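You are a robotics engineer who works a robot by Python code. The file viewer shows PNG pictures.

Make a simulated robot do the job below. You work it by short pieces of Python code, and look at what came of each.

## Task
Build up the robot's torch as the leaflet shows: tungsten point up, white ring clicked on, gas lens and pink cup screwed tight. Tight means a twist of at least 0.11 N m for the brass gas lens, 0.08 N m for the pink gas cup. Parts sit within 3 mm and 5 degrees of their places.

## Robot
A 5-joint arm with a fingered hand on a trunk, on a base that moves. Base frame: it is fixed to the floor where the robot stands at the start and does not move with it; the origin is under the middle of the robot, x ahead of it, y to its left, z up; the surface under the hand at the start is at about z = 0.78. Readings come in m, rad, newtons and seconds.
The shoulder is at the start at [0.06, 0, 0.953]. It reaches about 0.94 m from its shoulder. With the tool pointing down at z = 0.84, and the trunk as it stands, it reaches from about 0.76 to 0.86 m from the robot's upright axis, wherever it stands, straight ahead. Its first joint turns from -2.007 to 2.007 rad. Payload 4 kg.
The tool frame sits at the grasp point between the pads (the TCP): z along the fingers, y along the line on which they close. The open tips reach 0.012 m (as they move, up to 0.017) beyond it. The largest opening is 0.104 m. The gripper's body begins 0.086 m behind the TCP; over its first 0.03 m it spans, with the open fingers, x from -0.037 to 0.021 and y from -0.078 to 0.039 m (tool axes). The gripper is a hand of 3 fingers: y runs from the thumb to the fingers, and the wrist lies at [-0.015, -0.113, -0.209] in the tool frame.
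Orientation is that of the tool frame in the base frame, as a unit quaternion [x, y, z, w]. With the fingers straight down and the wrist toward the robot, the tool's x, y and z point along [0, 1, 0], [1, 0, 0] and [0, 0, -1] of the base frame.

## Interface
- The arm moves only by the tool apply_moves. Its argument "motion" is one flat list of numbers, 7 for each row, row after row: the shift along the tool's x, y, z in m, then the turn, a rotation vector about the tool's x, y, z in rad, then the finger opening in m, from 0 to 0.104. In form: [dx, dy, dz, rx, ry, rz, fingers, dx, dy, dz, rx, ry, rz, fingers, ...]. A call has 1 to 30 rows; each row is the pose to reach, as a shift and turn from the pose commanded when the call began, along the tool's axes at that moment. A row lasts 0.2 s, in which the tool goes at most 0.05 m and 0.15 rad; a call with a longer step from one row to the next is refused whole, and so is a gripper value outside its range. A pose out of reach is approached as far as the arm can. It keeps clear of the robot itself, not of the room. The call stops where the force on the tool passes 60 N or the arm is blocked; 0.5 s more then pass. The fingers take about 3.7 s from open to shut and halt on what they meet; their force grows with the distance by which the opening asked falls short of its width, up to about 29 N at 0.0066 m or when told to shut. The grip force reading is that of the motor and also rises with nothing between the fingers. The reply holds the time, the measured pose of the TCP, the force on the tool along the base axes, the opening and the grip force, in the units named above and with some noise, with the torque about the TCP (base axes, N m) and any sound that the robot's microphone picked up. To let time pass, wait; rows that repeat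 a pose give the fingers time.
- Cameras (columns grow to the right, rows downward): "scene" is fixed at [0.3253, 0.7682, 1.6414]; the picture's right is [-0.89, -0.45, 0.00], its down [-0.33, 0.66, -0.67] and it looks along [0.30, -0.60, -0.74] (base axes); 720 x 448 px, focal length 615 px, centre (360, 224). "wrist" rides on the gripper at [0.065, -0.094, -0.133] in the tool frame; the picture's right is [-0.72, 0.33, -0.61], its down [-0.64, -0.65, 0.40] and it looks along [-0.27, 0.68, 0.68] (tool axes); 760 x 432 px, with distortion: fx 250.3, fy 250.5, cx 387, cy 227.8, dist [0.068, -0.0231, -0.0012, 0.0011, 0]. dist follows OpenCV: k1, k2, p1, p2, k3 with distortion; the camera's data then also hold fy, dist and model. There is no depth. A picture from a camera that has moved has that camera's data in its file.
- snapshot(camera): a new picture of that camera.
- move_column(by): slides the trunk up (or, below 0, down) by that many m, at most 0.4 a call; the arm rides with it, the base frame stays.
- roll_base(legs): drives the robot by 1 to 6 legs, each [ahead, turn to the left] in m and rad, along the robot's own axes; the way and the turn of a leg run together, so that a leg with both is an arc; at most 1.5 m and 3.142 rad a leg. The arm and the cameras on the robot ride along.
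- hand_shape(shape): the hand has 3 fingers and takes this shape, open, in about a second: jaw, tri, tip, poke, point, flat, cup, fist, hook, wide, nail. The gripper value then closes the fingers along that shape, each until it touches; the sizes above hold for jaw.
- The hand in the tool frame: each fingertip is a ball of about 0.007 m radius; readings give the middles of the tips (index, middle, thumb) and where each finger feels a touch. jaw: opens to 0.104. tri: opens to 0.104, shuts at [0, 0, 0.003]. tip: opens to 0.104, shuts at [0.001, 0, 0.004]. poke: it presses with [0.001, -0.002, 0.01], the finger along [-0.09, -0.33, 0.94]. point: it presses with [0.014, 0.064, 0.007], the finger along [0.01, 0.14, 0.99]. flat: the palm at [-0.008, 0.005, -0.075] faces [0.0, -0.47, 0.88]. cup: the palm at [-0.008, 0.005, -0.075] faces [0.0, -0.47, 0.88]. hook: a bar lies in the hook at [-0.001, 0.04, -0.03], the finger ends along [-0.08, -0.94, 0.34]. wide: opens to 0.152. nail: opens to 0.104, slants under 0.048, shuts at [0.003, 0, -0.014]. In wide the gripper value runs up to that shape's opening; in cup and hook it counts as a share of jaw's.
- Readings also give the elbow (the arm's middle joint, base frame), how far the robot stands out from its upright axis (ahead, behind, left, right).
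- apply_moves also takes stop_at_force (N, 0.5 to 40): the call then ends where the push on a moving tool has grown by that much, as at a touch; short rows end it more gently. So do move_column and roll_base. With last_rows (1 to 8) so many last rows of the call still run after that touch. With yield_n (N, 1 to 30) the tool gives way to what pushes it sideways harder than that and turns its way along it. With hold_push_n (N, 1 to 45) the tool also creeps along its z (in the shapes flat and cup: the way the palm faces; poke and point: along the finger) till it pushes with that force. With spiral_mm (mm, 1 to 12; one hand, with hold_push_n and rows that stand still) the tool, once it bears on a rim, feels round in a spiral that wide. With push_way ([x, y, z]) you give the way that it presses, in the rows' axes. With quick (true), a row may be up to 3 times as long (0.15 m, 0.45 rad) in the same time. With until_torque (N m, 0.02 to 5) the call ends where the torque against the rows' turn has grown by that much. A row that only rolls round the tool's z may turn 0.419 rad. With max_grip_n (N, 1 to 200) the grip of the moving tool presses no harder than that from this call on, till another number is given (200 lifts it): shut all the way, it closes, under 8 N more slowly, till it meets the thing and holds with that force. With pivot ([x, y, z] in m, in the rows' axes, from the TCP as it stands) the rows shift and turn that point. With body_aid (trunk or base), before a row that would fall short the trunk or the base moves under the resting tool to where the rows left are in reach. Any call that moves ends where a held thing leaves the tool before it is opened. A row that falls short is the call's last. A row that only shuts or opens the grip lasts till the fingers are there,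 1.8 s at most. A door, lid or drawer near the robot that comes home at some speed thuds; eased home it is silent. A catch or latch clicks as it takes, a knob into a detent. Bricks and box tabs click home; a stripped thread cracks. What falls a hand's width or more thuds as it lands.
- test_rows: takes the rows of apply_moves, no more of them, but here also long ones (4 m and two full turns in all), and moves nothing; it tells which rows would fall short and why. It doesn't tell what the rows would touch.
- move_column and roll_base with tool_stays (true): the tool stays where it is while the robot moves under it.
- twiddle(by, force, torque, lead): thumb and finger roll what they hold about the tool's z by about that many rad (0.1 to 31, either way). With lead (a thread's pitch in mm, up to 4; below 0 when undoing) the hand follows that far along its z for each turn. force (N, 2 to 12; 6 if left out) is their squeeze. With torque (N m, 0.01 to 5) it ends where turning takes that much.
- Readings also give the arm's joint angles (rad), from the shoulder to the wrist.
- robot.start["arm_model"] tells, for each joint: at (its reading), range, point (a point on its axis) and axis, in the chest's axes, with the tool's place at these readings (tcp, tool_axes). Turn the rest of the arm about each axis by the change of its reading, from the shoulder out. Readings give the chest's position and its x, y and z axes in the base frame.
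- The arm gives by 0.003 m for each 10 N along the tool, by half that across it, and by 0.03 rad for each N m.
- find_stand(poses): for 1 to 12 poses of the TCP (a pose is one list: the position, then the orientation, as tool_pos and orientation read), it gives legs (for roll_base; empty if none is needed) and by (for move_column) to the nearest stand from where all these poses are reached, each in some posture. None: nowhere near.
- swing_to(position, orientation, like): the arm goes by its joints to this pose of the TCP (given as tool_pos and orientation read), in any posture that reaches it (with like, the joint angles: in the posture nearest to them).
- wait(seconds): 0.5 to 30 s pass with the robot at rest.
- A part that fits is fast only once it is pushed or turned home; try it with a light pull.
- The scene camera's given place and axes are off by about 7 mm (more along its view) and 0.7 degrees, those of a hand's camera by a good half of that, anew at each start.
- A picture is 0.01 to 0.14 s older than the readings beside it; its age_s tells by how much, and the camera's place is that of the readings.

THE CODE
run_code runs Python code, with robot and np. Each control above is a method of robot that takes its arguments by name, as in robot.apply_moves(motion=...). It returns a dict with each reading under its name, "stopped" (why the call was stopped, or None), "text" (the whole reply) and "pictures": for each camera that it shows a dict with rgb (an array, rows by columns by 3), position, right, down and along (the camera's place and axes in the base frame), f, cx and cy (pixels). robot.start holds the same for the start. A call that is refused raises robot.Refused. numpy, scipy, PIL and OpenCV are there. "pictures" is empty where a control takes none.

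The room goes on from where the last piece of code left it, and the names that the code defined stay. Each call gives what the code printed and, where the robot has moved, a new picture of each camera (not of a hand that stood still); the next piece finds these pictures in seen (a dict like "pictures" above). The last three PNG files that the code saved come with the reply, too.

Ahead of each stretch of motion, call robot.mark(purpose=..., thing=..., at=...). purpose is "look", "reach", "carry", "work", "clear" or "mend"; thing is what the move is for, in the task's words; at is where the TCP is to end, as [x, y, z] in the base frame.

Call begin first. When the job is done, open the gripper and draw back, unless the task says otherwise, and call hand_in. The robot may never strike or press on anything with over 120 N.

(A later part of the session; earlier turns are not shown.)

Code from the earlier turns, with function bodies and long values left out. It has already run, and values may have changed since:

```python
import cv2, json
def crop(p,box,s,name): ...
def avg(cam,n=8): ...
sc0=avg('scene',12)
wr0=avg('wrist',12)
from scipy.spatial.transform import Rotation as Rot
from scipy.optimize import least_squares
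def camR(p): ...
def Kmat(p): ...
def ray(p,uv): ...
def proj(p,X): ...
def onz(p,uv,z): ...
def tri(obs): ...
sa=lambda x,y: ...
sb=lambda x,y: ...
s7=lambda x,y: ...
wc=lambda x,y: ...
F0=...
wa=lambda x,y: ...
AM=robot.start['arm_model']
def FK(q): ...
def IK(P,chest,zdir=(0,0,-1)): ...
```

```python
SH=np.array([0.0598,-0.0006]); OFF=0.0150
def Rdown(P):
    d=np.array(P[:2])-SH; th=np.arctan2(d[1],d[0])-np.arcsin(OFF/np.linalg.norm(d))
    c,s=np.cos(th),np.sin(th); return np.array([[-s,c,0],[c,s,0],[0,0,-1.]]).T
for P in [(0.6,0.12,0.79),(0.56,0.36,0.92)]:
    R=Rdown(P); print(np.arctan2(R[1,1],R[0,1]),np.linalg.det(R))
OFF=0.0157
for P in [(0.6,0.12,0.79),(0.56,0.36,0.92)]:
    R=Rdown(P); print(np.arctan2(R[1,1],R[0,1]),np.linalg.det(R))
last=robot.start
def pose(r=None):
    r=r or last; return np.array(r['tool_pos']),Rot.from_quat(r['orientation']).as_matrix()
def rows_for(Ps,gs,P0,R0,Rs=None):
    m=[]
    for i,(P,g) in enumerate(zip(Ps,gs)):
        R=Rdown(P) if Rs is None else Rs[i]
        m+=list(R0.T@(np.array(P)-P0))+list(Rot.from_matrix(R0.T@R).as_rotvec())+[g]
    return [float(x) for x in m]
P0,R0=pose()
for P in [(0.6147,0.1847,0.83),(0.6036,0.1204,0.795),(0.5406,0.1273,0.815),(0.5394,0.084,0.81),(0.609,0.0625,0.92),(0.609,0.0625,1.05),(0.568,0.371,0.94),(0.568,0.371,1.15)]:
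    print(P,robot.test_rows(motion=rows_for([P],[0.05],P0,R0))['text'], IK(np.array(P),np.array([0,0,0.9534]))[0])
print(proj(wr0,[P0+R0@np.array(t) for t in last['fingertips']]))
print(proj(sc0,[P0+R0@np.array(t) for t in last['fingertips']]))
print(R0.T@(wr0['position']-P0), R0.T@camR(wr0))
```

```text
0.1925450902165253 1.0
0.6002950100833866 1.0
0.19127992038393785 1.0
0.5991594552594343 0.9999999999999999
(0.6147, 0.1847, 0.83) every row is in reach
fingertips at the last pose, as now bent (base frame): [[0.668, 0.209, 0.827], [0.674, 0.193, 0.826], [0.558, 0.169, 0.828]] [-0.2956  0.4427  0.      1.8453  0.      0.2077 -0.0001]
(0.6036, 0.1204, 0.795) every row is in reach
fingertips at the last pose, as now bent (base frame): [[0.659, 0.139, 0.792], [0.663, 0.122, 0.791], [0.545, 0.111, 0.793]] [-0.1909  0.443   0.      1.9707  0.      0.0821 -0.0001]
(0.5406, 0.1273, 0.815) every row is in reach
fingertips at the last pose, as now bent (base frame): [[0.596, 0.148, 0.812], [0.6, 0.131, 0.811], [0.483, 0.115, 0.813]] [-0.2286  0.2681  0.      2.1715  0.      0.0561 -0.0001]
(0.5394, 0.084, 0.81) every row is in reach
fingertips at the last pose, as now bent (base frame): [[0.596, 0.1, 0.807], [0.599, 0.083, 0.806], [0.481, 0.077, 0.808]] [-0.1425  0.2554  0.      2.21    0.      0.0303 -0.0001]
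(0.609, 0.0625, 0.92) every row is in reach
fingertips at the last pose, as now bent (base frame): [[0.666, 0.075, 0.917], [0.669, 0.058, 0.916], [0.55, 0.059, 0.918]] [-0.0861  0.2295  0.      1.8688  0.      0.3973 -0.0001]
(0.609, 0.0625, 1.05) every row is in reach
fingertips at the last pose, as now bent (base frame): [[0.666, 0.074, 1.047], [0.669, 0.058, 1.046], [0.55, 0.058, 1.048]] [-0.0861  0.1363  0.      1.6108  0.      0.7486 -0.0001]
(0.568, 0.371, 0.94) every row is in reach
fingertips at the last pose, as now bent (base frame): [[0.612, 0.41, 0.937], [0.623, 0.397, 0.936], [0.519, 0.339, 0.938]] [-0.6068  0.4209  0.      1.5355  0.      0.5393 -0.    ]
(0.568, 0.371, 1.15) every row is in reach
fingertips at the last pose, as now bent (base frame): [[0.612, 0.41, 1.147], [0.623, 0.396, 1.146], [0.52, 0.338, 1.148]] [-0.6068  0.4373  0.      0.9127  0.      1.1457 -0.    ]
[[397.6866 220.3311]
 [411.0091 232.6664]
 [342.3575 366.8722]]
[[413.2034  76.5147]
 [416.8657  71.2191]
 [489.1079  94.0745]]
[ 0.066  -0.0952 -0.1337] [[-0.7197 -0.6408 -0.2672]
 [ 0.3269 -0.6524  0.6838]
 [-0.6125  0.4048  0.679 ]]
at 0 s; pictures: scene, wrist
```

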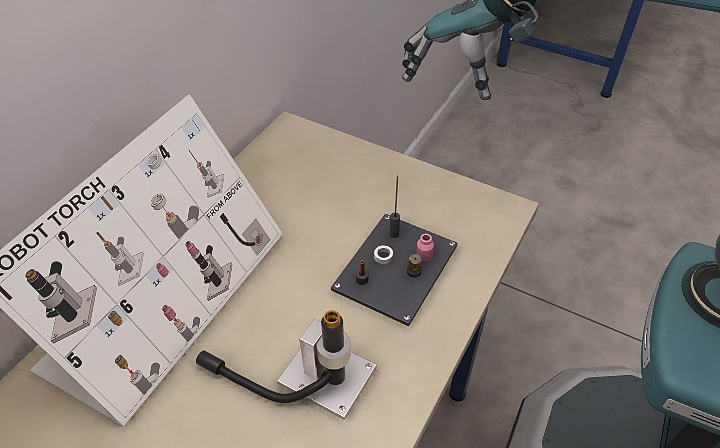

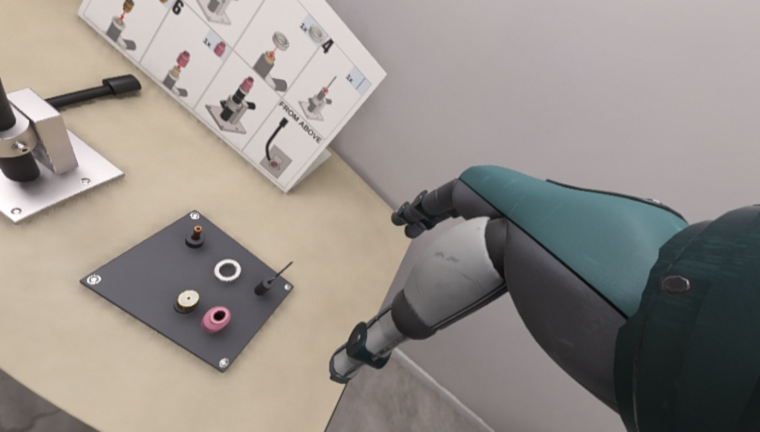

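```python
LOG=[]; VIEWS=[dict(r={k:v for k,v in robot.start.items() if k!='pictures'},wrist=wr0,scene=sc0)]
cmdP,cmdR=pose(); cmdG=0.104
def rec(r,show=True):
    global last
    last=r; LOG.append({k:v for k,v in r.items() if k!='pictures'})
    if show: print('\n'.join(l for l in r['text'].split('\n') if not l.startswith(('elbow','trunk travel','robot x','stands out','chest axes'))),'\n')
    return r
def view():
    v=dict(r=LOG[-1],wrist=avg('wrist',4),scene=avg('scene',4)); VIEWS.append(v); print('view',len(VIEWS)-1); return v
def smooth_path(pts,speed,rad=0.04,nmin=3):
    pts=[np.array(p,float) for p in pts]; D=[pts[0]]
    for i in range(1,len(pts)-1):
        a,b,c=pts[i-1],pts[i],pts[i+1]; la,lc=np.linalg.norm(a-b),np.linalg.norm(c-b)
        ra=rad[i-1] if hasattr(rad,'__len__') else rad
        A=b+(a-b)/la*min(ra,la*(1 if i==1 else .5)); C=b+(c-b)/lc*min(ra,lc*(1 if i==len(pts)-2 else .5))
        for t in np.linspace(0,1,20): D.append((1-t)**2*A+2*t*(1-t)*b+t*t*C)
    D.append(pts[-1]); D=np.array(D); s=np.r_[0,np.cumsum(np.linalg.norm(np.diff(D,axis=0),axis=1)+1e-12)]
    n=int(min(30,max(nmin,np.ceil(s[-1]/speed/0.2)))); t=np.arange(1,n+1)/n; u=(3*t*t-2*t**3)*0.8+0.2*t
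    return np.array([np.interp(u*s[-1],s,D[:,k]) for k in range(3)]).T,u
def send(Ps,gs,Rs=None,show=True,**kw):
    global cmdP,cmdR,cmdG
    if Rs is None: Rs=[Rdown(p) for p in Ps]
    r=robot.apply_moves(motion=rows_for(Ps,gs,cmdP,cmdR,Rs),**kw); rec(r,show)
    if r['stopped'] or 'hold_push_n' in kw or 'yield_n' in kw: cmdP,cmdR=pose(r)
    else: cmdP,cmdR=np.array(Ps[-1]),Rs[-1]
    cmdG=gs[-1]
    if show: print('cmd',cmdP,'err mm',(pose(r)[0]-cmdP)*1e3,'rot err',Rot.from_matrix(cmdR.T@pose(r)[1]).as_rotvec())
    return r
def go(wps,g=None,speed=0.12,rad=0.04,nmin=3,**kw):
    Ps,u=smooth_path([cmdP]+list(wps),speed,rad,nmin); g=cmdG if g is None else g
    return send(Ps,[g]*len(Ps),**kw)
robot.mark(purpose='reach',thing='copper collet',at=[0.612,0.185,0.829])
rec(robot.hand_shape(shape='tip'))
go([(0.605,0.175,1.02),(0.610,0.185,0.97)],g=0.04,speed=0.10,rad=0.05)
v=view()
```

```text
time_s: 0.9
tool_pos: [0.5498, 0.0223, 1.1099]
orientation: [0.705, 0.709, 0.002, -0.002]
wrist_force: [0.1, 0.2, 0.0]
ft_torque: [0.0, 0.01, 0.0]
finger_gap: 0.1034
grip_force: 0.1
shape: tip
fingertips: [[0.0018, 0.0572, 0.0037], [-0.0092, -0.0031, -0.042], [0.0001, -0.0589, 0.0016]]
joint angles: [-0.016, -0.049, 0.0, 1.658, 0.0, 0.888, 0.012]
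chest position: [-0.0002, -0.0005, 0.9534] 

time_s: 3.8
tool_pos: [0.6123, 0.1858, 0.9699]
orientation: [0.595, 0.804, 0.001, 0.0]
wrist_force: [0.1, 0.1, 0.3]
ft_torque: [-0.02, 0.03, -0.03]
finger_gap: 0.0377
grip_force: 0.0
shape: tip
fingertips: [[-0.0005, 0.0267, 0.0039], [-0.0098, -0.0031, -0.0471], [0.0003, -0.0277, 0.0027]]
joint angles: [-0.3, 0.257, 0.0, 1.682, 0.0, 0.553, 0.003]
joints allow a turn about the tool's z of: [0.0, 0.0]
chest position: [-0.0002, -0.0005, 0.9534] 

cmd [0.61  0.185 0.97 ] err mm [ 2.3  0.8 -0.1] rot err [-0.0016  0.0012  0.0017]
view 1
at 4 s; pictures: scene, wrist
```

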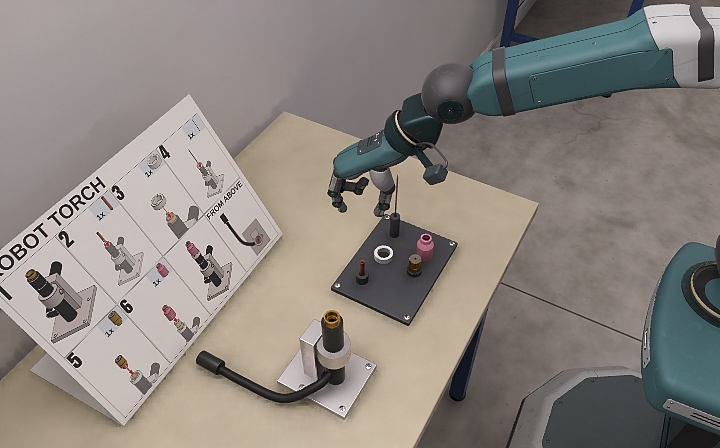

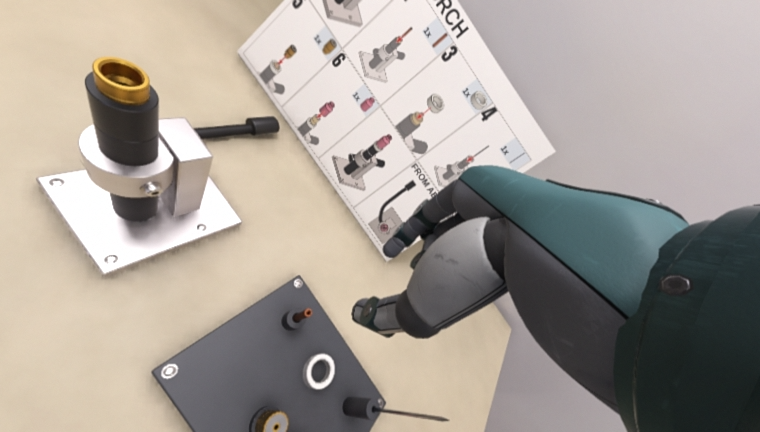

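```python
w1=v['wrist']; s1=v['scene']
P,R=pose(); print(R.T@(w1['position']-P), R.T@camR(w1))
print(FK(last['joint angles'])[0]+last['chest position'],FK(last['joint angles'])[1])
crop(w1,(30,40,250,280),5,'a.png'); crop(w1,(145,265,465,432),5,'b.png'); crop(w1,(75,45,175,125),12,'c.png')
```

```text
[ 0.0663 -0.0973 -0.1339] [[-0.7197 -0.6402 -0.2687]
 [ 0.3265 -0.6537  0.6827]
 [-0.6127  0.4036  0.6795]]
[0.6104 0.1857 0.9707] [[-0.2933  0.956   0.003 ]
 [ 0.9561  0.2933  0.0029]
 [ 0.0018  0.0038 -1.    ]]
at 4 s; pictures: a.png, b.png, c.png
```

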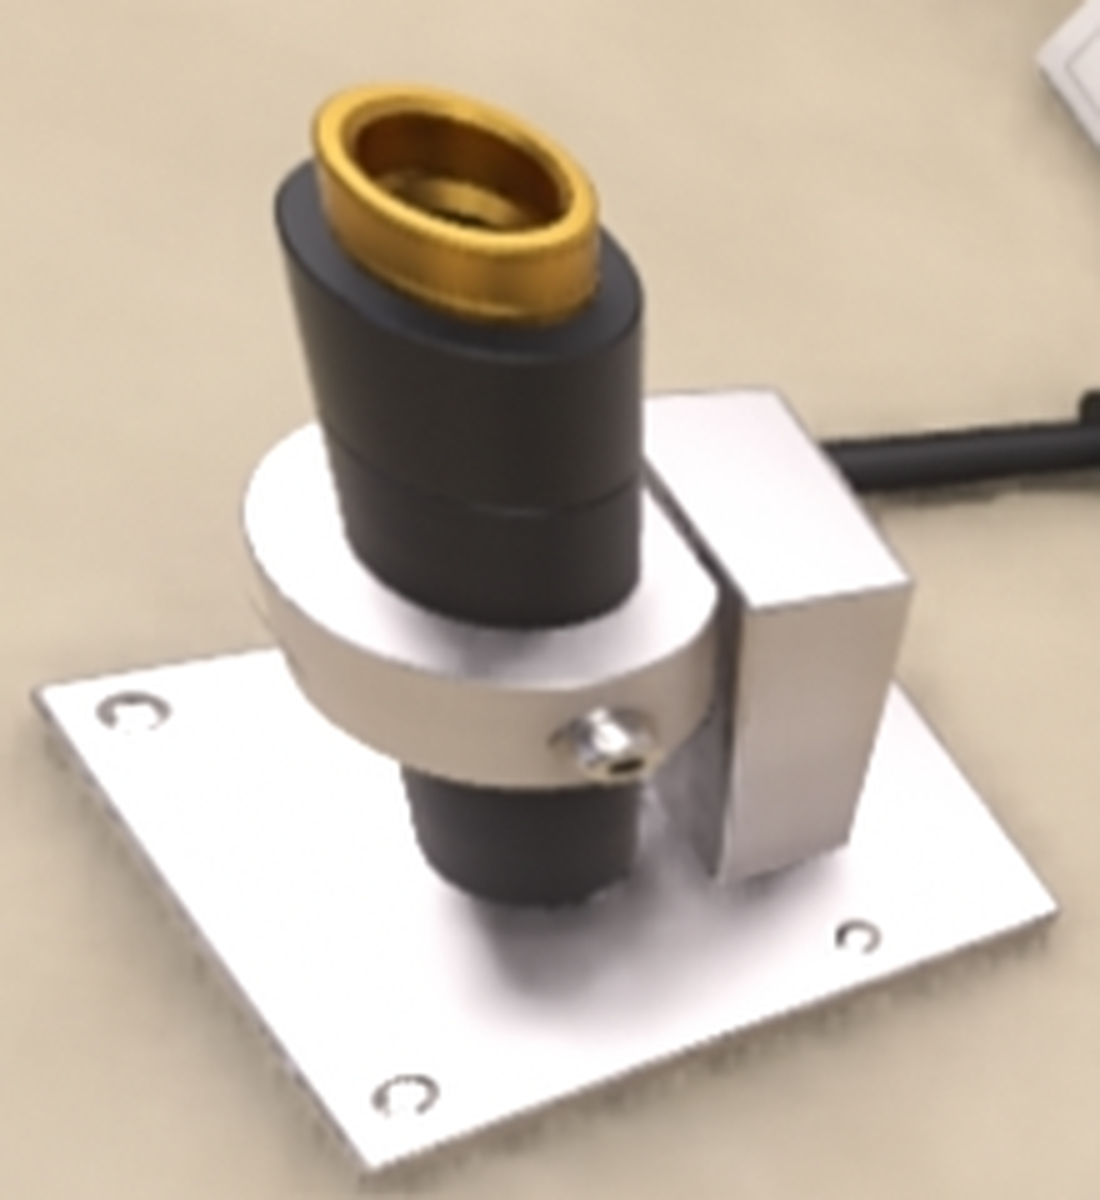

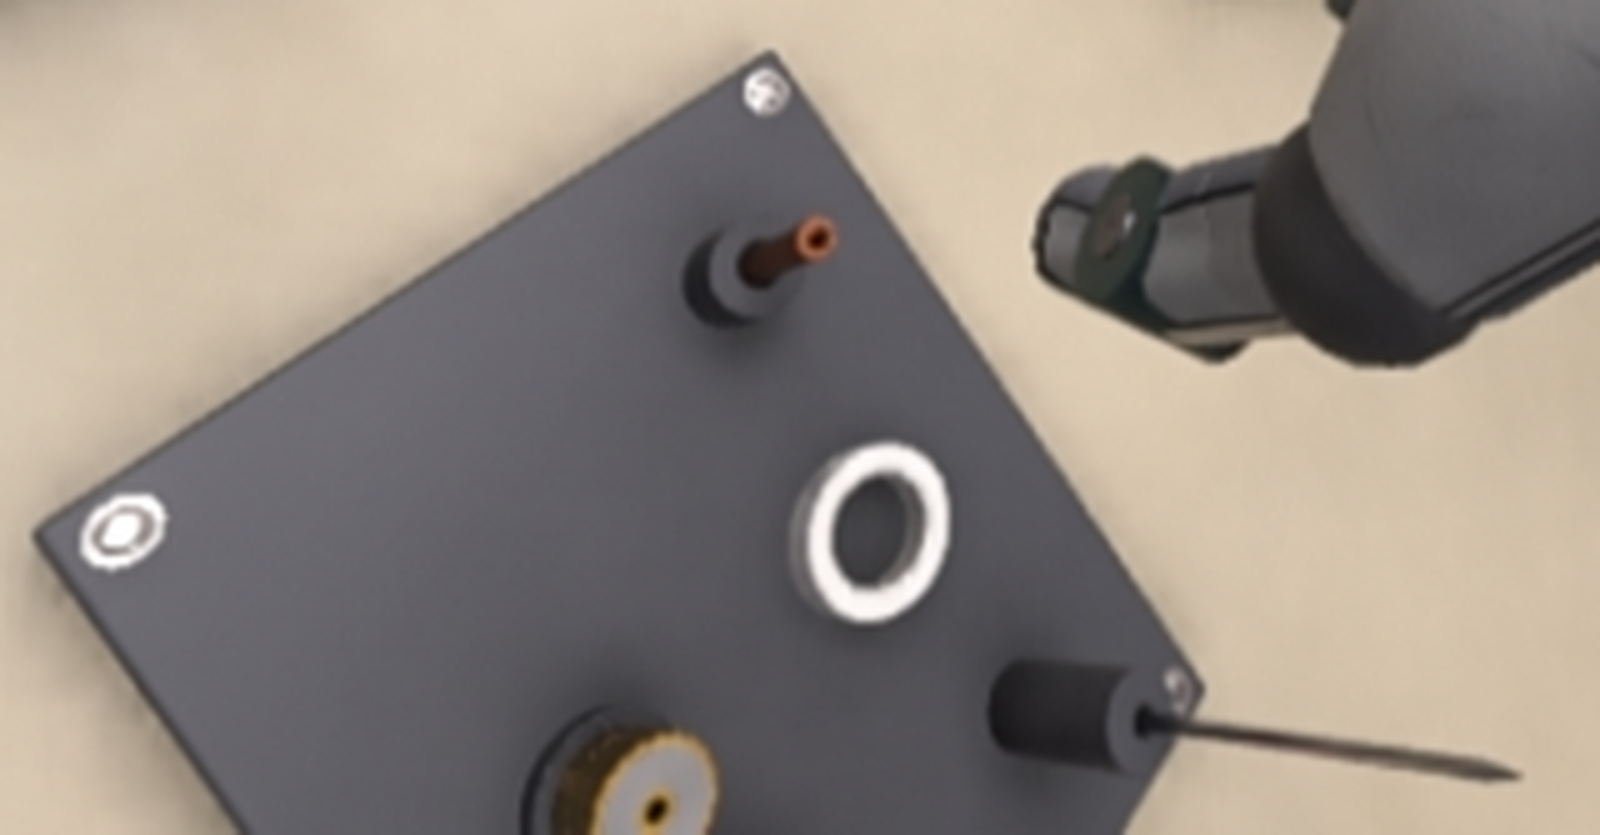

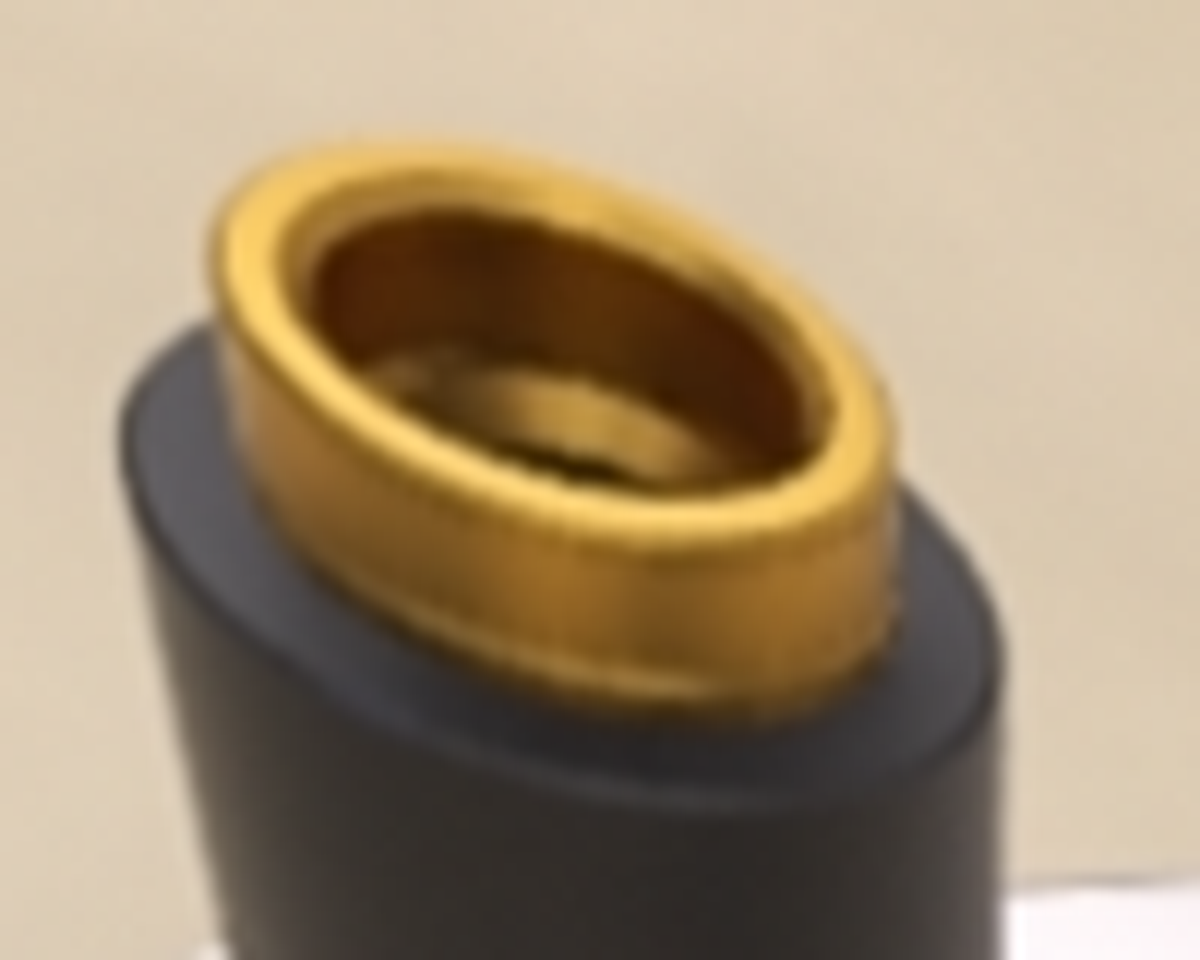

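```python
for nm,p in [('move',last['pictures'].get('wrist')),('snap',w1),('seen',seen['wrist']),('now',robot.snapshot(camera='wrist')['pictures']['wrist'])]:
    if p: print(nm,p['position'],p['along'],p['age_s'],np.abs(p['rgb'].astype(float)-w1['rgbf']).mean())
a5=lambda x,y:(30+x/5,40+y/5); b5=lambda x,y:(145+x/5,265+y/5)
O1={'collet':b5(817,238),'ring':b5(877,532),'lens':b5(657,809),'wtip':b5(1524,775),'whold':b5(1146,720),'s1':b5(767,91),'s4':b5(123,531),'t1':a5(406,1098),'tc1':a5(371,1168),'p1':a5(912,580),'p2':a5(775,389),'t2':a5(133,714),'torch':(75+556/12,45+343/12)}
OS={k:v_[0] for k,v_ in F0.items()}; O0={k:v_[1] for k,v_ in F0.items()}
OS['torch']=sb(553,194); OS['t2']=sb(648,1026)
for k in O1:
    print(k, tri([(sc0,OS[k]),(w1,O1[k])]), tri([(wr0,O0[k]),(w1,O1[k])]) if k in O0 else '')
print(robot.test_rows(motion=[0,0,0,0,0,0,0.04]))
```

```text
snap [0.4997 0.2206 1.1037] [ 0.7323 -0.0564 -0.6787] 0.09 0.2493375365497076
seen [0.4997 0.2206 1.1037] [ 0.7323 -0.0564 -0.6787] 0.09 2.0412768031189086
now [0.4997 0.2206 1.1037] [ 0.7323 -0.0564 -0.6787] 0.09 1.9938083780051983
collet (array([0.6161, 0.182 , 0.8277]), [0.0, 0.0]) (array([0.6123, 0.1833, 0.8372]), [0.0002, 0.0002])
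ring (array([0.6053, 0.1152, 0.7849]), [0.0009, 0.0009]) (array([0.6003, 0.1198, 0.799 ]), [0.0006, 0.0006])
lens (array([0.5409, 0.1243, 0.8149]), [0.0012, 0.0012]) (array([0.5387, 0.1268, 0.8236]), [0.0002, 0.0002])
wtip (array([0.6138, 0.051 , 0.9237]), [0.0022, 0.0022]) (array([0.6049, 0.063 , 0.9393]), [0.0001, 0.0001])
whold (array([0.6148, 0.0487, 0.8148]), [0.0002, 0.0002]) (array([0.6055, 0.063 , 0.8389]), [0.0001, 0.0001])
s1 (array([0.6488, 0.2127, 0.7793]), [0.0005, 0.0005]) (array([0.645 , 0.2129, 0.7888]), [0.0, 0.0])
s4 (array([0.5131, 0.2202, 0.7817]), [0.0007, 0.0007]) (array([0.5124, 0.2199, 0.7884]), [0.0003, 0.0003])
t1 (array([0.5299, 0.3312, 0.7818]), [0.0004, 0.0004]) (array([0.5292, 0.3291, 0.7874]), [0.0002, 0.0002])
tc1 (array([0.5203, 0.322 , 0.7815]), [0.0001, 0.0001]) (array([0.5206, 0.3214, 0.783 ]), [0.0004, 0.0004])
p1 (array([0.6112, 0.3484, 0.8833]), [0.0006, 0.0006]) (array([0.6113, 0.3477, 0.8847]), [0.0001, 0.0001])
p2 (array([0.6137, 0.3874, 0.883 ]), [0.0005, 0.0005]) (array([0.6118, 0.3839, 0.8876]), [0.0001, 0.0001])
t2 (array([0.5339, 0.4128, 0.7833]), [0.0, 0.0]) 
torch (array([0.5679, 0.3705, 0.947 ]), [0.0004, 0.0004]) 
{'stopped': None, 'text': 'every row is in reach\nfingertips at the last pose, as now bent (base frame): [[0.636, 0.194, 0.966], [0.61, 0.177, 1.017], [0.583, 0.178, 0.967]]', 'every row is in reach': '', 'fingertips at the last pose, as now bent (base frame)': [[0.636, 0.194, 0.966], [0.61, 0.177, 1.017], [0.583, 0.178, 0.967]], 'pictures': {}}
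at 4 s; pictures: scene, wrist
```

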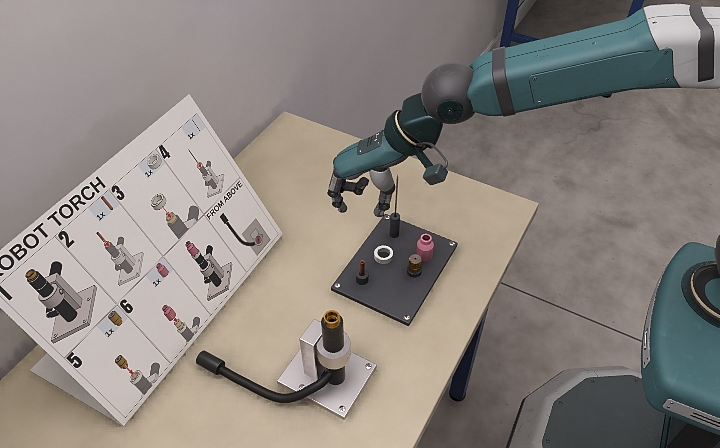

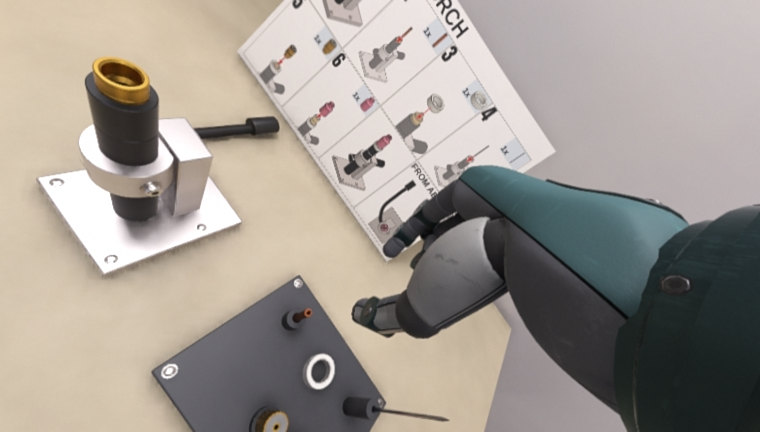

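```python
go([(0.613,0.1835,0.865)],g=0.022,speed=0.08)
v=view(); w2=v['wrist']
P,R=pose(); print(R.T@(w2['position']-P), R.T@camR(w2)); print(cmdR.T@(w2['position']-cmdP))
print(FK(last['joint angles'])[0]+last['chest position'])
```

```text
time_s: 5.7
tool_pos: [0.6125, 0.1848, 0.8643]
orientation: [0.596, 0.803, 0.001, 0.0]
wrist_force: [-0.5, -0.1, -0.1]
ft_torque: [-0.03, 0.02, 0.01]
finger_gap: 0.0211
grip_force: 0.0
shape: tip
fingertips: [[0.0006, 0.018, 0.0038], [-0.0098, -0.0031, -0.0471], [-0.0001, -0.0186, 0.0032]]
joint angles: [-0.297, 0.384, 0.0, 1.824, 0.0, 0.286, 0.002]
joints allow a turn about the tool's z of: [0.0, 0.0]
chest position: [-0.0001, -0.0005, 0.9534] 

cmd [0.613  0.1835 0.865 ] err mm [-0.5  1.3 -0.7] rot err [-0.0016  0.0012  0.0005]
view 2
[ 0.0658 -0.0942 -0.1336] [[-0.7183 -0.6423 -0.2675]
 [ 0.3263 -0.6505  0.6858]
 [-0.6145  0.4054  0.6768]]
[ 0.0671 -0.0945 -0.1328]
[0.6129 0.1846 0.8642]
at 6 s; pictures: scene, wrist
```

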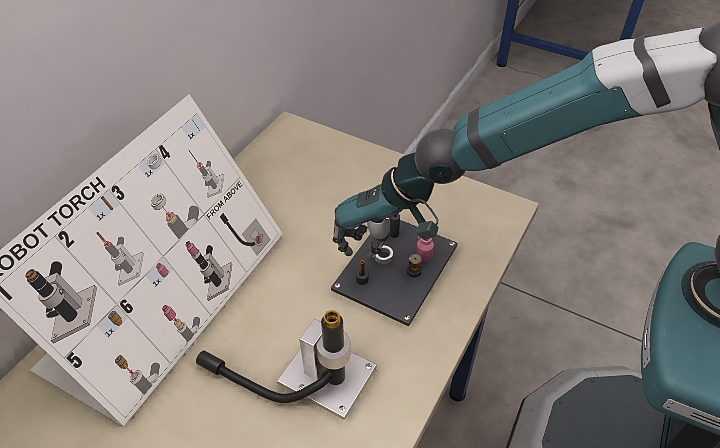

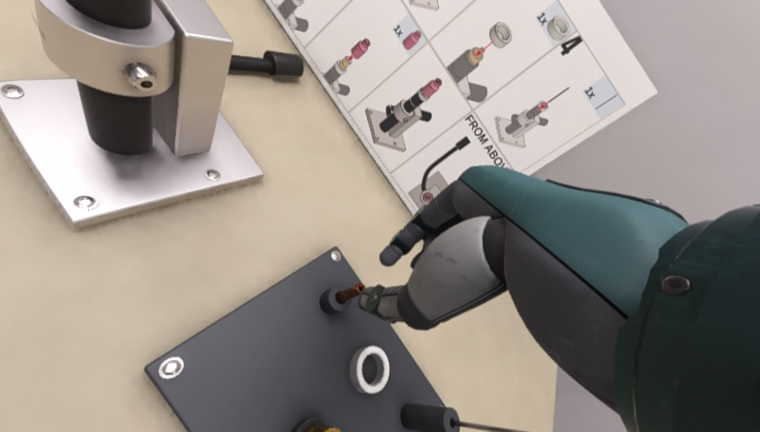

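```python
crop(w2,(310,220,430,340),10,'a.png'); crop(w2,(0,0,280,240),5,'b.png'); crop(w2,(140,330,480,432),5,'c.png')
```

```text
at 6 s; pictures: a.png, b.png, c.png
```

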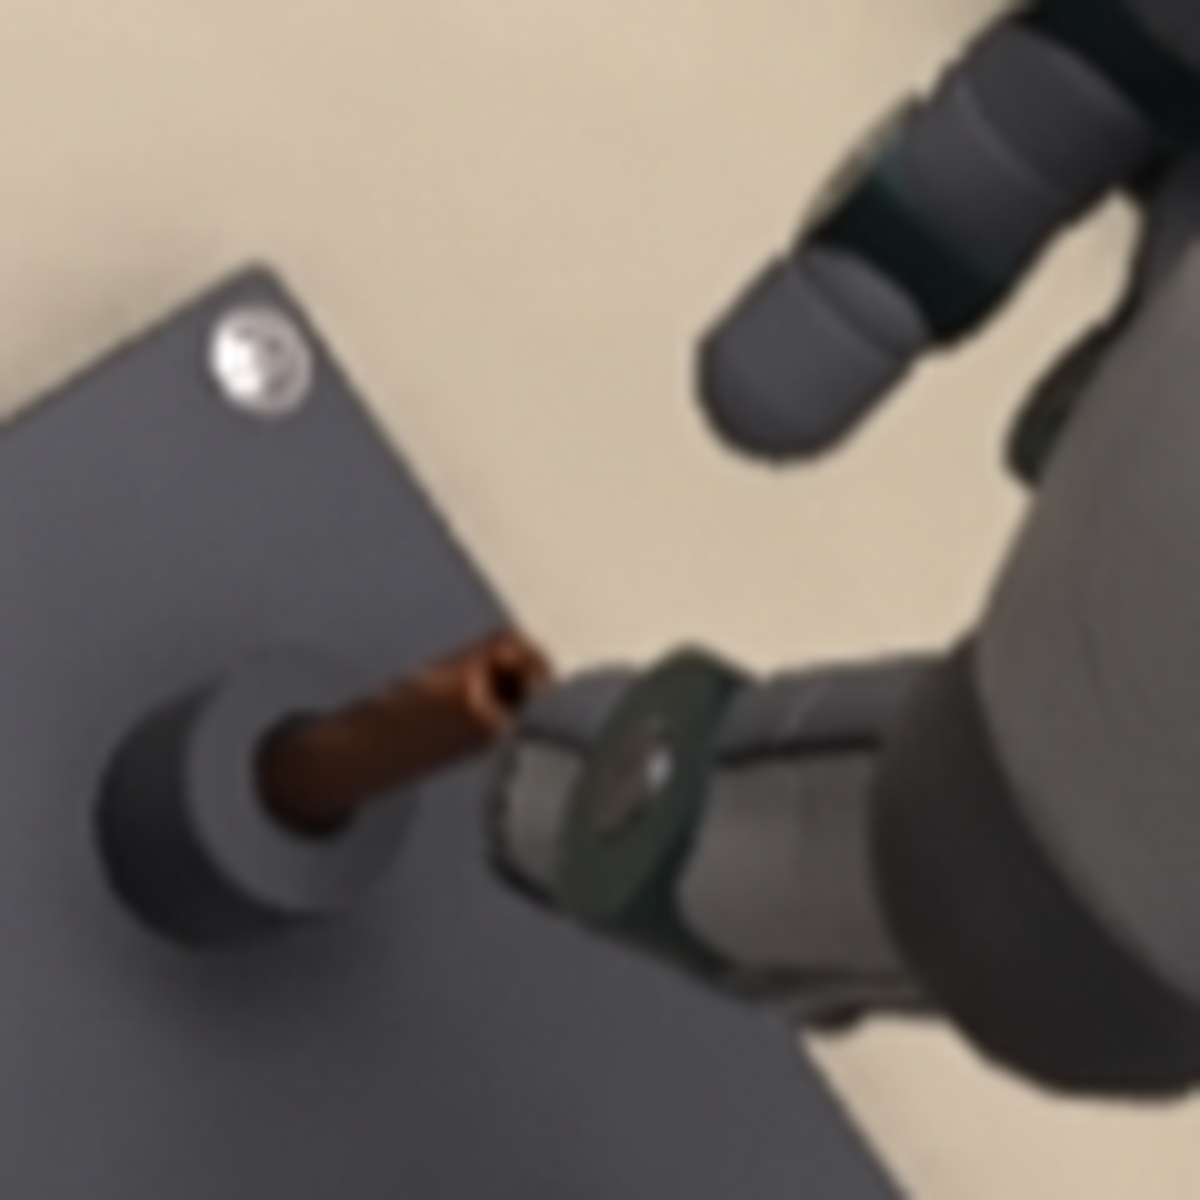

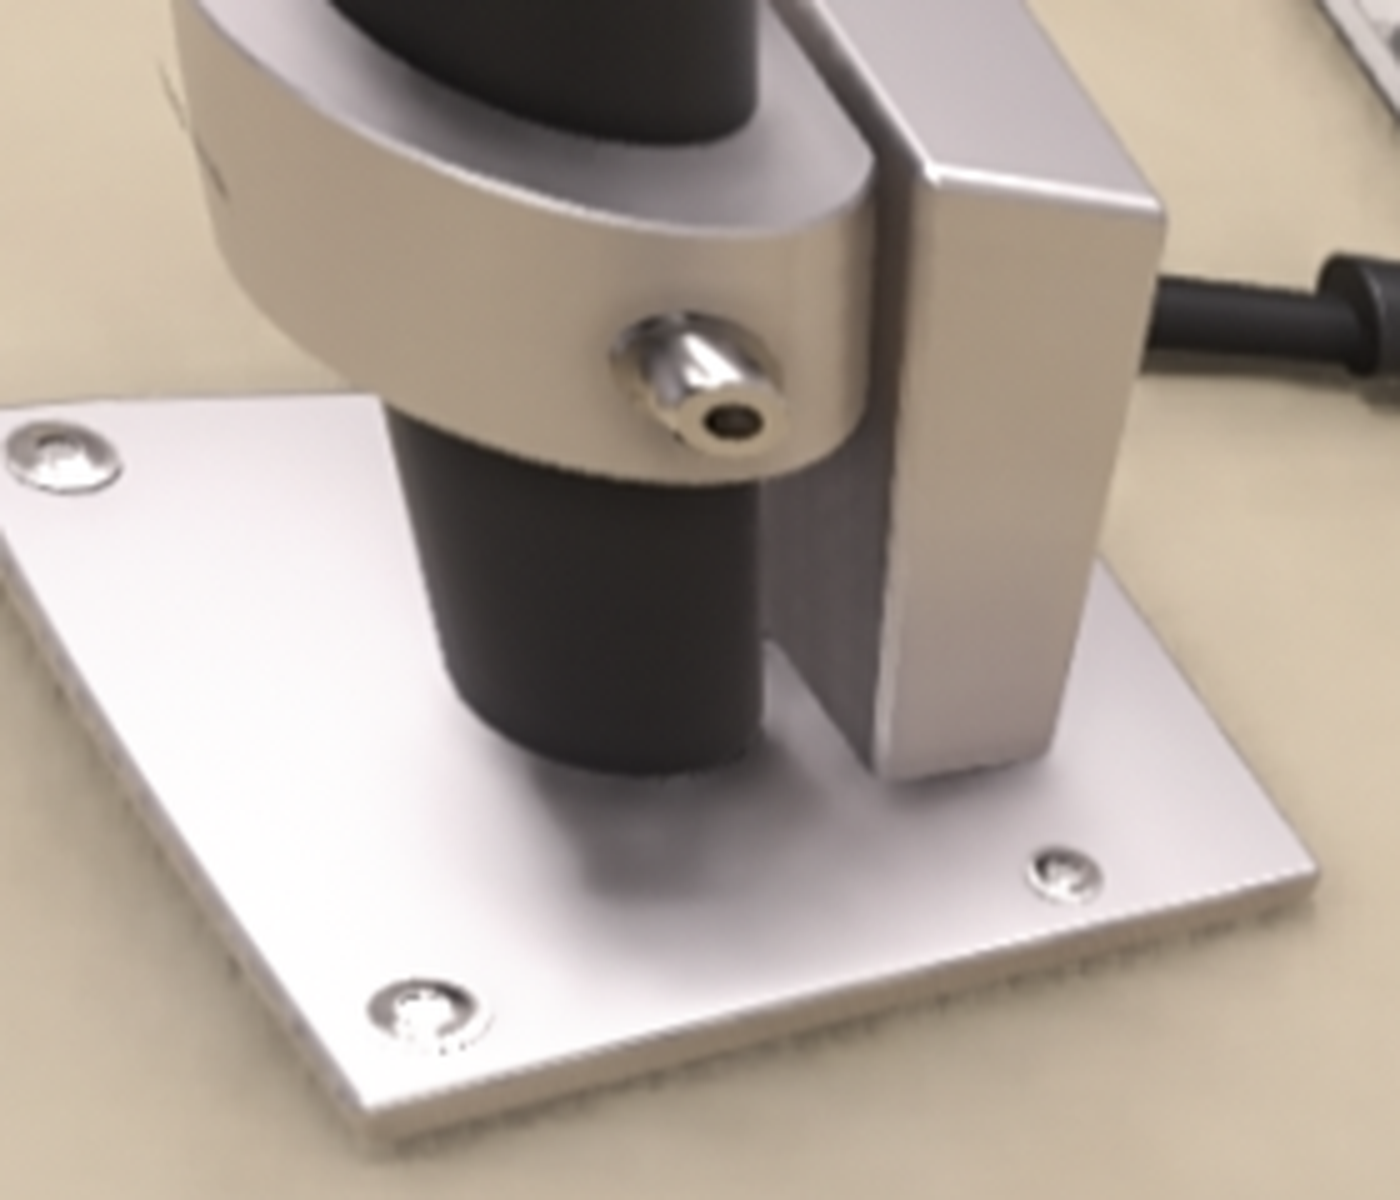

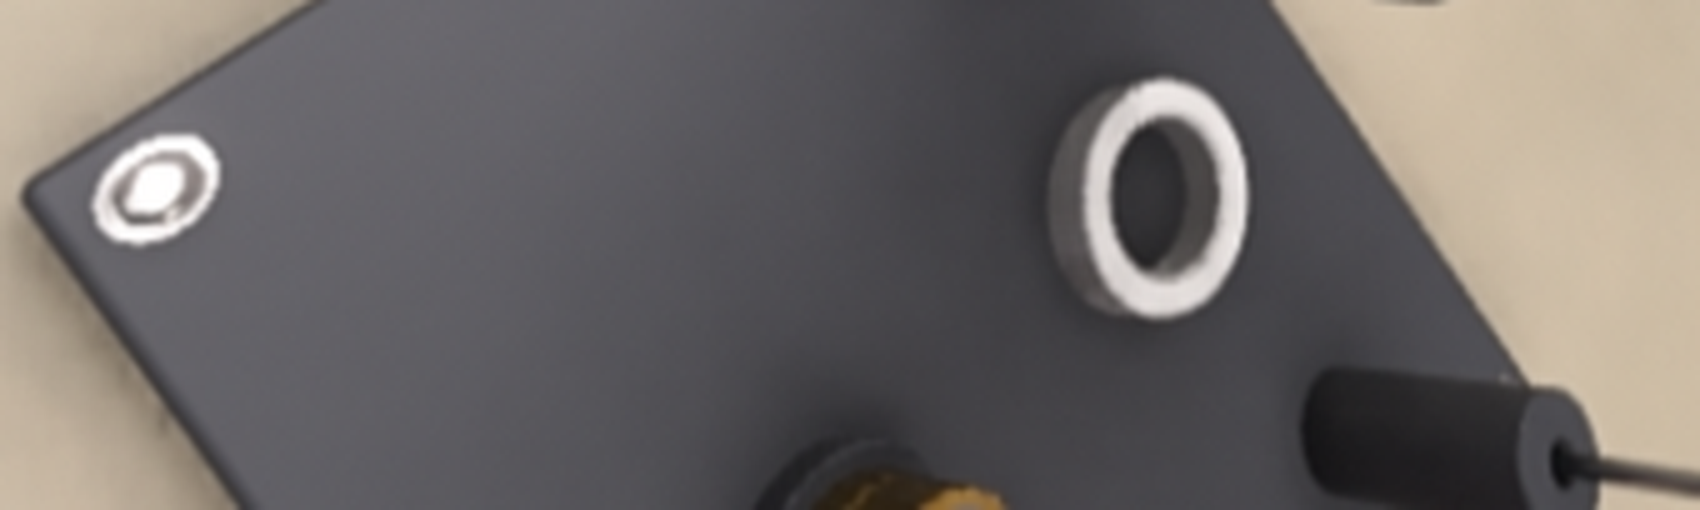

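```python
a10=lambda x,y:(310+x/10,220+y/10); c5=lambda x,y:(140+x/5,330+y/5)
O2={'collet':a10(510,682),'s1':a10(261,359),'ring':c5(1166,199),'s4':c5(157,189),'whold':c5(1561,460),'t1':(428/5,1016/5),'t2':(64/5,457/5),'tc1':(366/5,1114/5),'p1':(1167/5,207/5),'t3':(1065/5,875/5),'tc2':(1321/5,868/5),'p3':(930/5,177/5),'nip':(733/5,421/5)}
O1.update({'t3':a5(858,938),'tc2':a5(1060,908),'p3':a5(748,608),'nip':a5(626,765)})
O0.update({'t3':wa(597,850),'tc2':wa(874,793),'p3':wa(248,436),'nip':wa(171,630)})
OBS={0:O0,1:O1,2:O2}
MP=np.array([0.066,-0.095,-0.1337]); MR=Rot.from_matrix([pose(V['r'])[1].T@camR(V['wrist']) for V in VIEWS]).mean().as_matrix()
def toolpose(V):
    p=V['wrist']; R=camR(p)@MR.T; return p['position']-R@MP,R
def wcam(V,cal,dv=np.zeros(6)):
    p=V['wrist']; R=camR(p); q={k:p[k] for k in('f','fy','cx','cy','dist','rgb')}
    q['rgbf']=p.get('rgbf')
    R2=R@Rot.from_rotvec(cal[3:6]+dv[3:]).as_matrix(); q['position']=p['position']+R@(cal[:3]+dv[:3])
    q['right'],q['down'],q['along']=R2.T; q['f']=p['f']*(1+cal[12]);q['fy']=p['fy']*(1+cal[12]);q['cx']=p['cx']+cal[13];q['cy']=p['cy']+cal[14]; return q
def scam(p,cal):
    R=camR(p); q=dict(p); R2=R@Rot.from_rotvec(cal[9:12]).as_matrix(); q['position']=p['position']+R@cal[6:9]
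    q['right'],q['down'],q['along']=R2.T; q['f']=p['f']*(1+cal[15]); return q
# fingertip observations: (view, cam, finger index, uv, sigma)
FO=[(2,'w',0,a10(783,378),0.7),(0,'w',1,(310+515/5,150+403/5),1.),(0,'w',0,(310+445/5,150+340/5),1.),(0,'s',0,(390+122/7,537/7),1.),(0,'s',2,(390+668/7,660/7),1.)]
def BA(verbose=True,sv=(0.0003,0.001),intr=(0.003,1.0)):
    names=sorted({k for o in list(OBS.values())+[OS] for k in o if sum(k in oo for oo in list(OBS.values())+[OS])>=2})
    X0=np.array([tri([(VIEWS[i]['wrist'],o[k]) for i,o in OBS.items() if k in o]+([(sc0,OS[k])] if k in OS else []))[0] for k in names])
    vi=list(OBS); nv=len(vi); ix={k:i for i,k in enumerate(names)}
    sig=np.r_[[0.003]*3,[0.005]*3,0.005,0.005,0.01,[0.008]*3,intr[0],intr[1],intr[1],intr[0]]
    def f(x,rep=False):
        cal=x[:16];dv=x[16:16+6*nv].reshape(-1,6);X=x[16+6*nv:].reshape(-1,3); res=[cal/sig,(dv/np.r_[[sv[0]]*3,[sv[1]]*3]).ravel()]
        for j,i in enumerate(vi+['s']):
            o=OS if i=='s' else OBS[i]; c=scam(sc0,cal) if i=='s' else wcam(VIEWS[i],cal,dv[j]); ks=[k for k in o if k in ix]
            e=proj(c,X[[ix[k] for k in ks]])-np.array([o[k] for k in ks]); res.append(e.ravel()/0.3)
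            if rep: print(i,'rms',np.sqrt((e**2).mean()).round(2),{k:ee.round(1) for k,ee in zip(ks,e) if np.abs(ee).max()>0.6})
        for (i,c,fi,uv,s) in FO:
            P,R=toolpose(VIEWS[i]); cc=wcam(VIEWS[i],cal) if c=='w' else scam(sc0,cal)
            e=proj(cc,P+R@np.array(VIEWS[i]['r']['fingertips'][fi]))[0]-uv; res.append(e/s)
            if rep: print('tip',i,c,fi,e.round(1))
        zs=X[[ix[k] for k in('s1','s2','s3','s4')],2]; res.append((zs-zs.mean())/0.0003)
        zs=X[[ix[k] for k in('t1','t2','t3')],2]; res.append((zs-zs.mean())/0.0003)
        return np.concatenate(res)
    s=least_squares(f,np.r_[np.zeros(16+6*nv),X0.ravel()],x_scale='jac',loss='soft_l1',f_scale=2.)
    C=np.linalg.inv(s.jac.T@s.jac); sd=np.sqrt(np.diag(C))
    X=s.x[16+6*nv:].reshape(-1,3); SD=sd[16+6*nv:].reshape(-1,3)
    DV={i:s.x[16+6*j:22+6*j] for j,i in enumerate(vi)}
    if verbose:
        f(s.x,True); print('cal',s.x[:16]); print('sd',sd[:16]); print({i:(d*1e3).round(1) for i,d in DV.items()})
        for k in names:
            if not k.startswith('L'): print(k,X[ix[k]],(SD[ix[k]]*1e3).round(1))
    return s.x[:16],{k:X[ix[k]] for k in names},DV
cal,PT,DV=BA()
```

```text
0 rms 0.24 {'p3': array([-0.9, -0. ])}
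1 rms 0.23 {'p3': array([ 0.7, -0. ])}
2 rms 0.17 {}
s rms 0.2 {}
tip 2 w 0 [ 0.2 -0.4]
tip 0 w 1 [-0.6  0.3]
tip 0 w 0 [0.1 0.5]
tip 0 s 0 [1.3 0.4]
tip 0 s 2 [-0.3 -0.4]
cal [-0.0012  0.0018 -0.0001  0.0004 -0.0009  0.0024  0.0075 -0.002   0.0038  0.0005 -0.0028  0.0109  0.0005  0.0278  0.0446  0.0006]
sd [0.0007 0.0008 0.0017 0.0032 0.0021 0.0025 0.0035 0.0029 0.0036 0.0028 0.0037 0.0026 0.0026 0.7212 0.7049 0.0029]
{0: array([ 0. ,  0. , -0.1, -0.2,  0.2,  0.2]), 1: array([ 0. , -0.3,  0.5,  1. ,  0.6,  0.4]), 2: array([-0. ,  0.3, -0.4, -0.7, -0.8, -0.5])}
collet [0.6109 0.1838 0.8366] [1.4 0.6 1.5]
cup [0.5361 0.0847 0.834 ] [1.3 0.8 1.8]
lens [0.5375 0.1275 0.823 ] [1.3 0.7 1.7]
nip [0.5639 0.3371 0.8678] [1.4 0.9 1.6]
p1 [0.6083 0.3452 0.8881] [1.4 0.8 1.4]
p2 [0.6108 0.3838 0.8872] [1.5 0.9 1.5]
p3 [0.5853 0.3463 0.8875] [1.4 0.8 1.5]
ring [0.599  0.1203 0.798 ] [1.4 0.8 1.7]
s1 [0.6438 0.2134 0.7881] [1.5 0.7 1.7]
s2 [0.6337 0.031  0.7881] [1.6 1.  1.7]
s3 [0.5012 0.0383 0.788 ] [1.3 0.9 1.7]
s4 [0.5113 0.2205 0.788 ] [1.2 0.7 1.7]
t1 [0.5285 0.3292 0.7872] [1.3 0.8 1.7]
t2 [0.5331 0.41   0.7874] [1.4 1.  1.7]
t3 [0.5989 0.3256 0.7873] [1.5 0.7 1.7]
tc1 [0.5191 0.3202 0.7861] [1.3 0.8 1.8]
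tc2 [0.6381 0.3148 0.7855] [1.7 1.  2.2]
torch [0.5652 0.3666 0.9498] [1.4 0.9 1.4]
whold [0.6048 0.0632 0.8361] [1.4 0.8 1.6]
wtip [0.6037 0.0633 0.9376] [1.3 0.8 1.5]
at 6 s; pictures: none, as the robot has not moved
```

```python
crop(w2,(435,0,595,150),8,'a.png'); crop(w2,(315,25,455,165),8,'b.png'); crop(sc0,(100,295,215,405),11,'c.png')
```

```text
at 6 s; pictures: a.png, b.png, c.png
```

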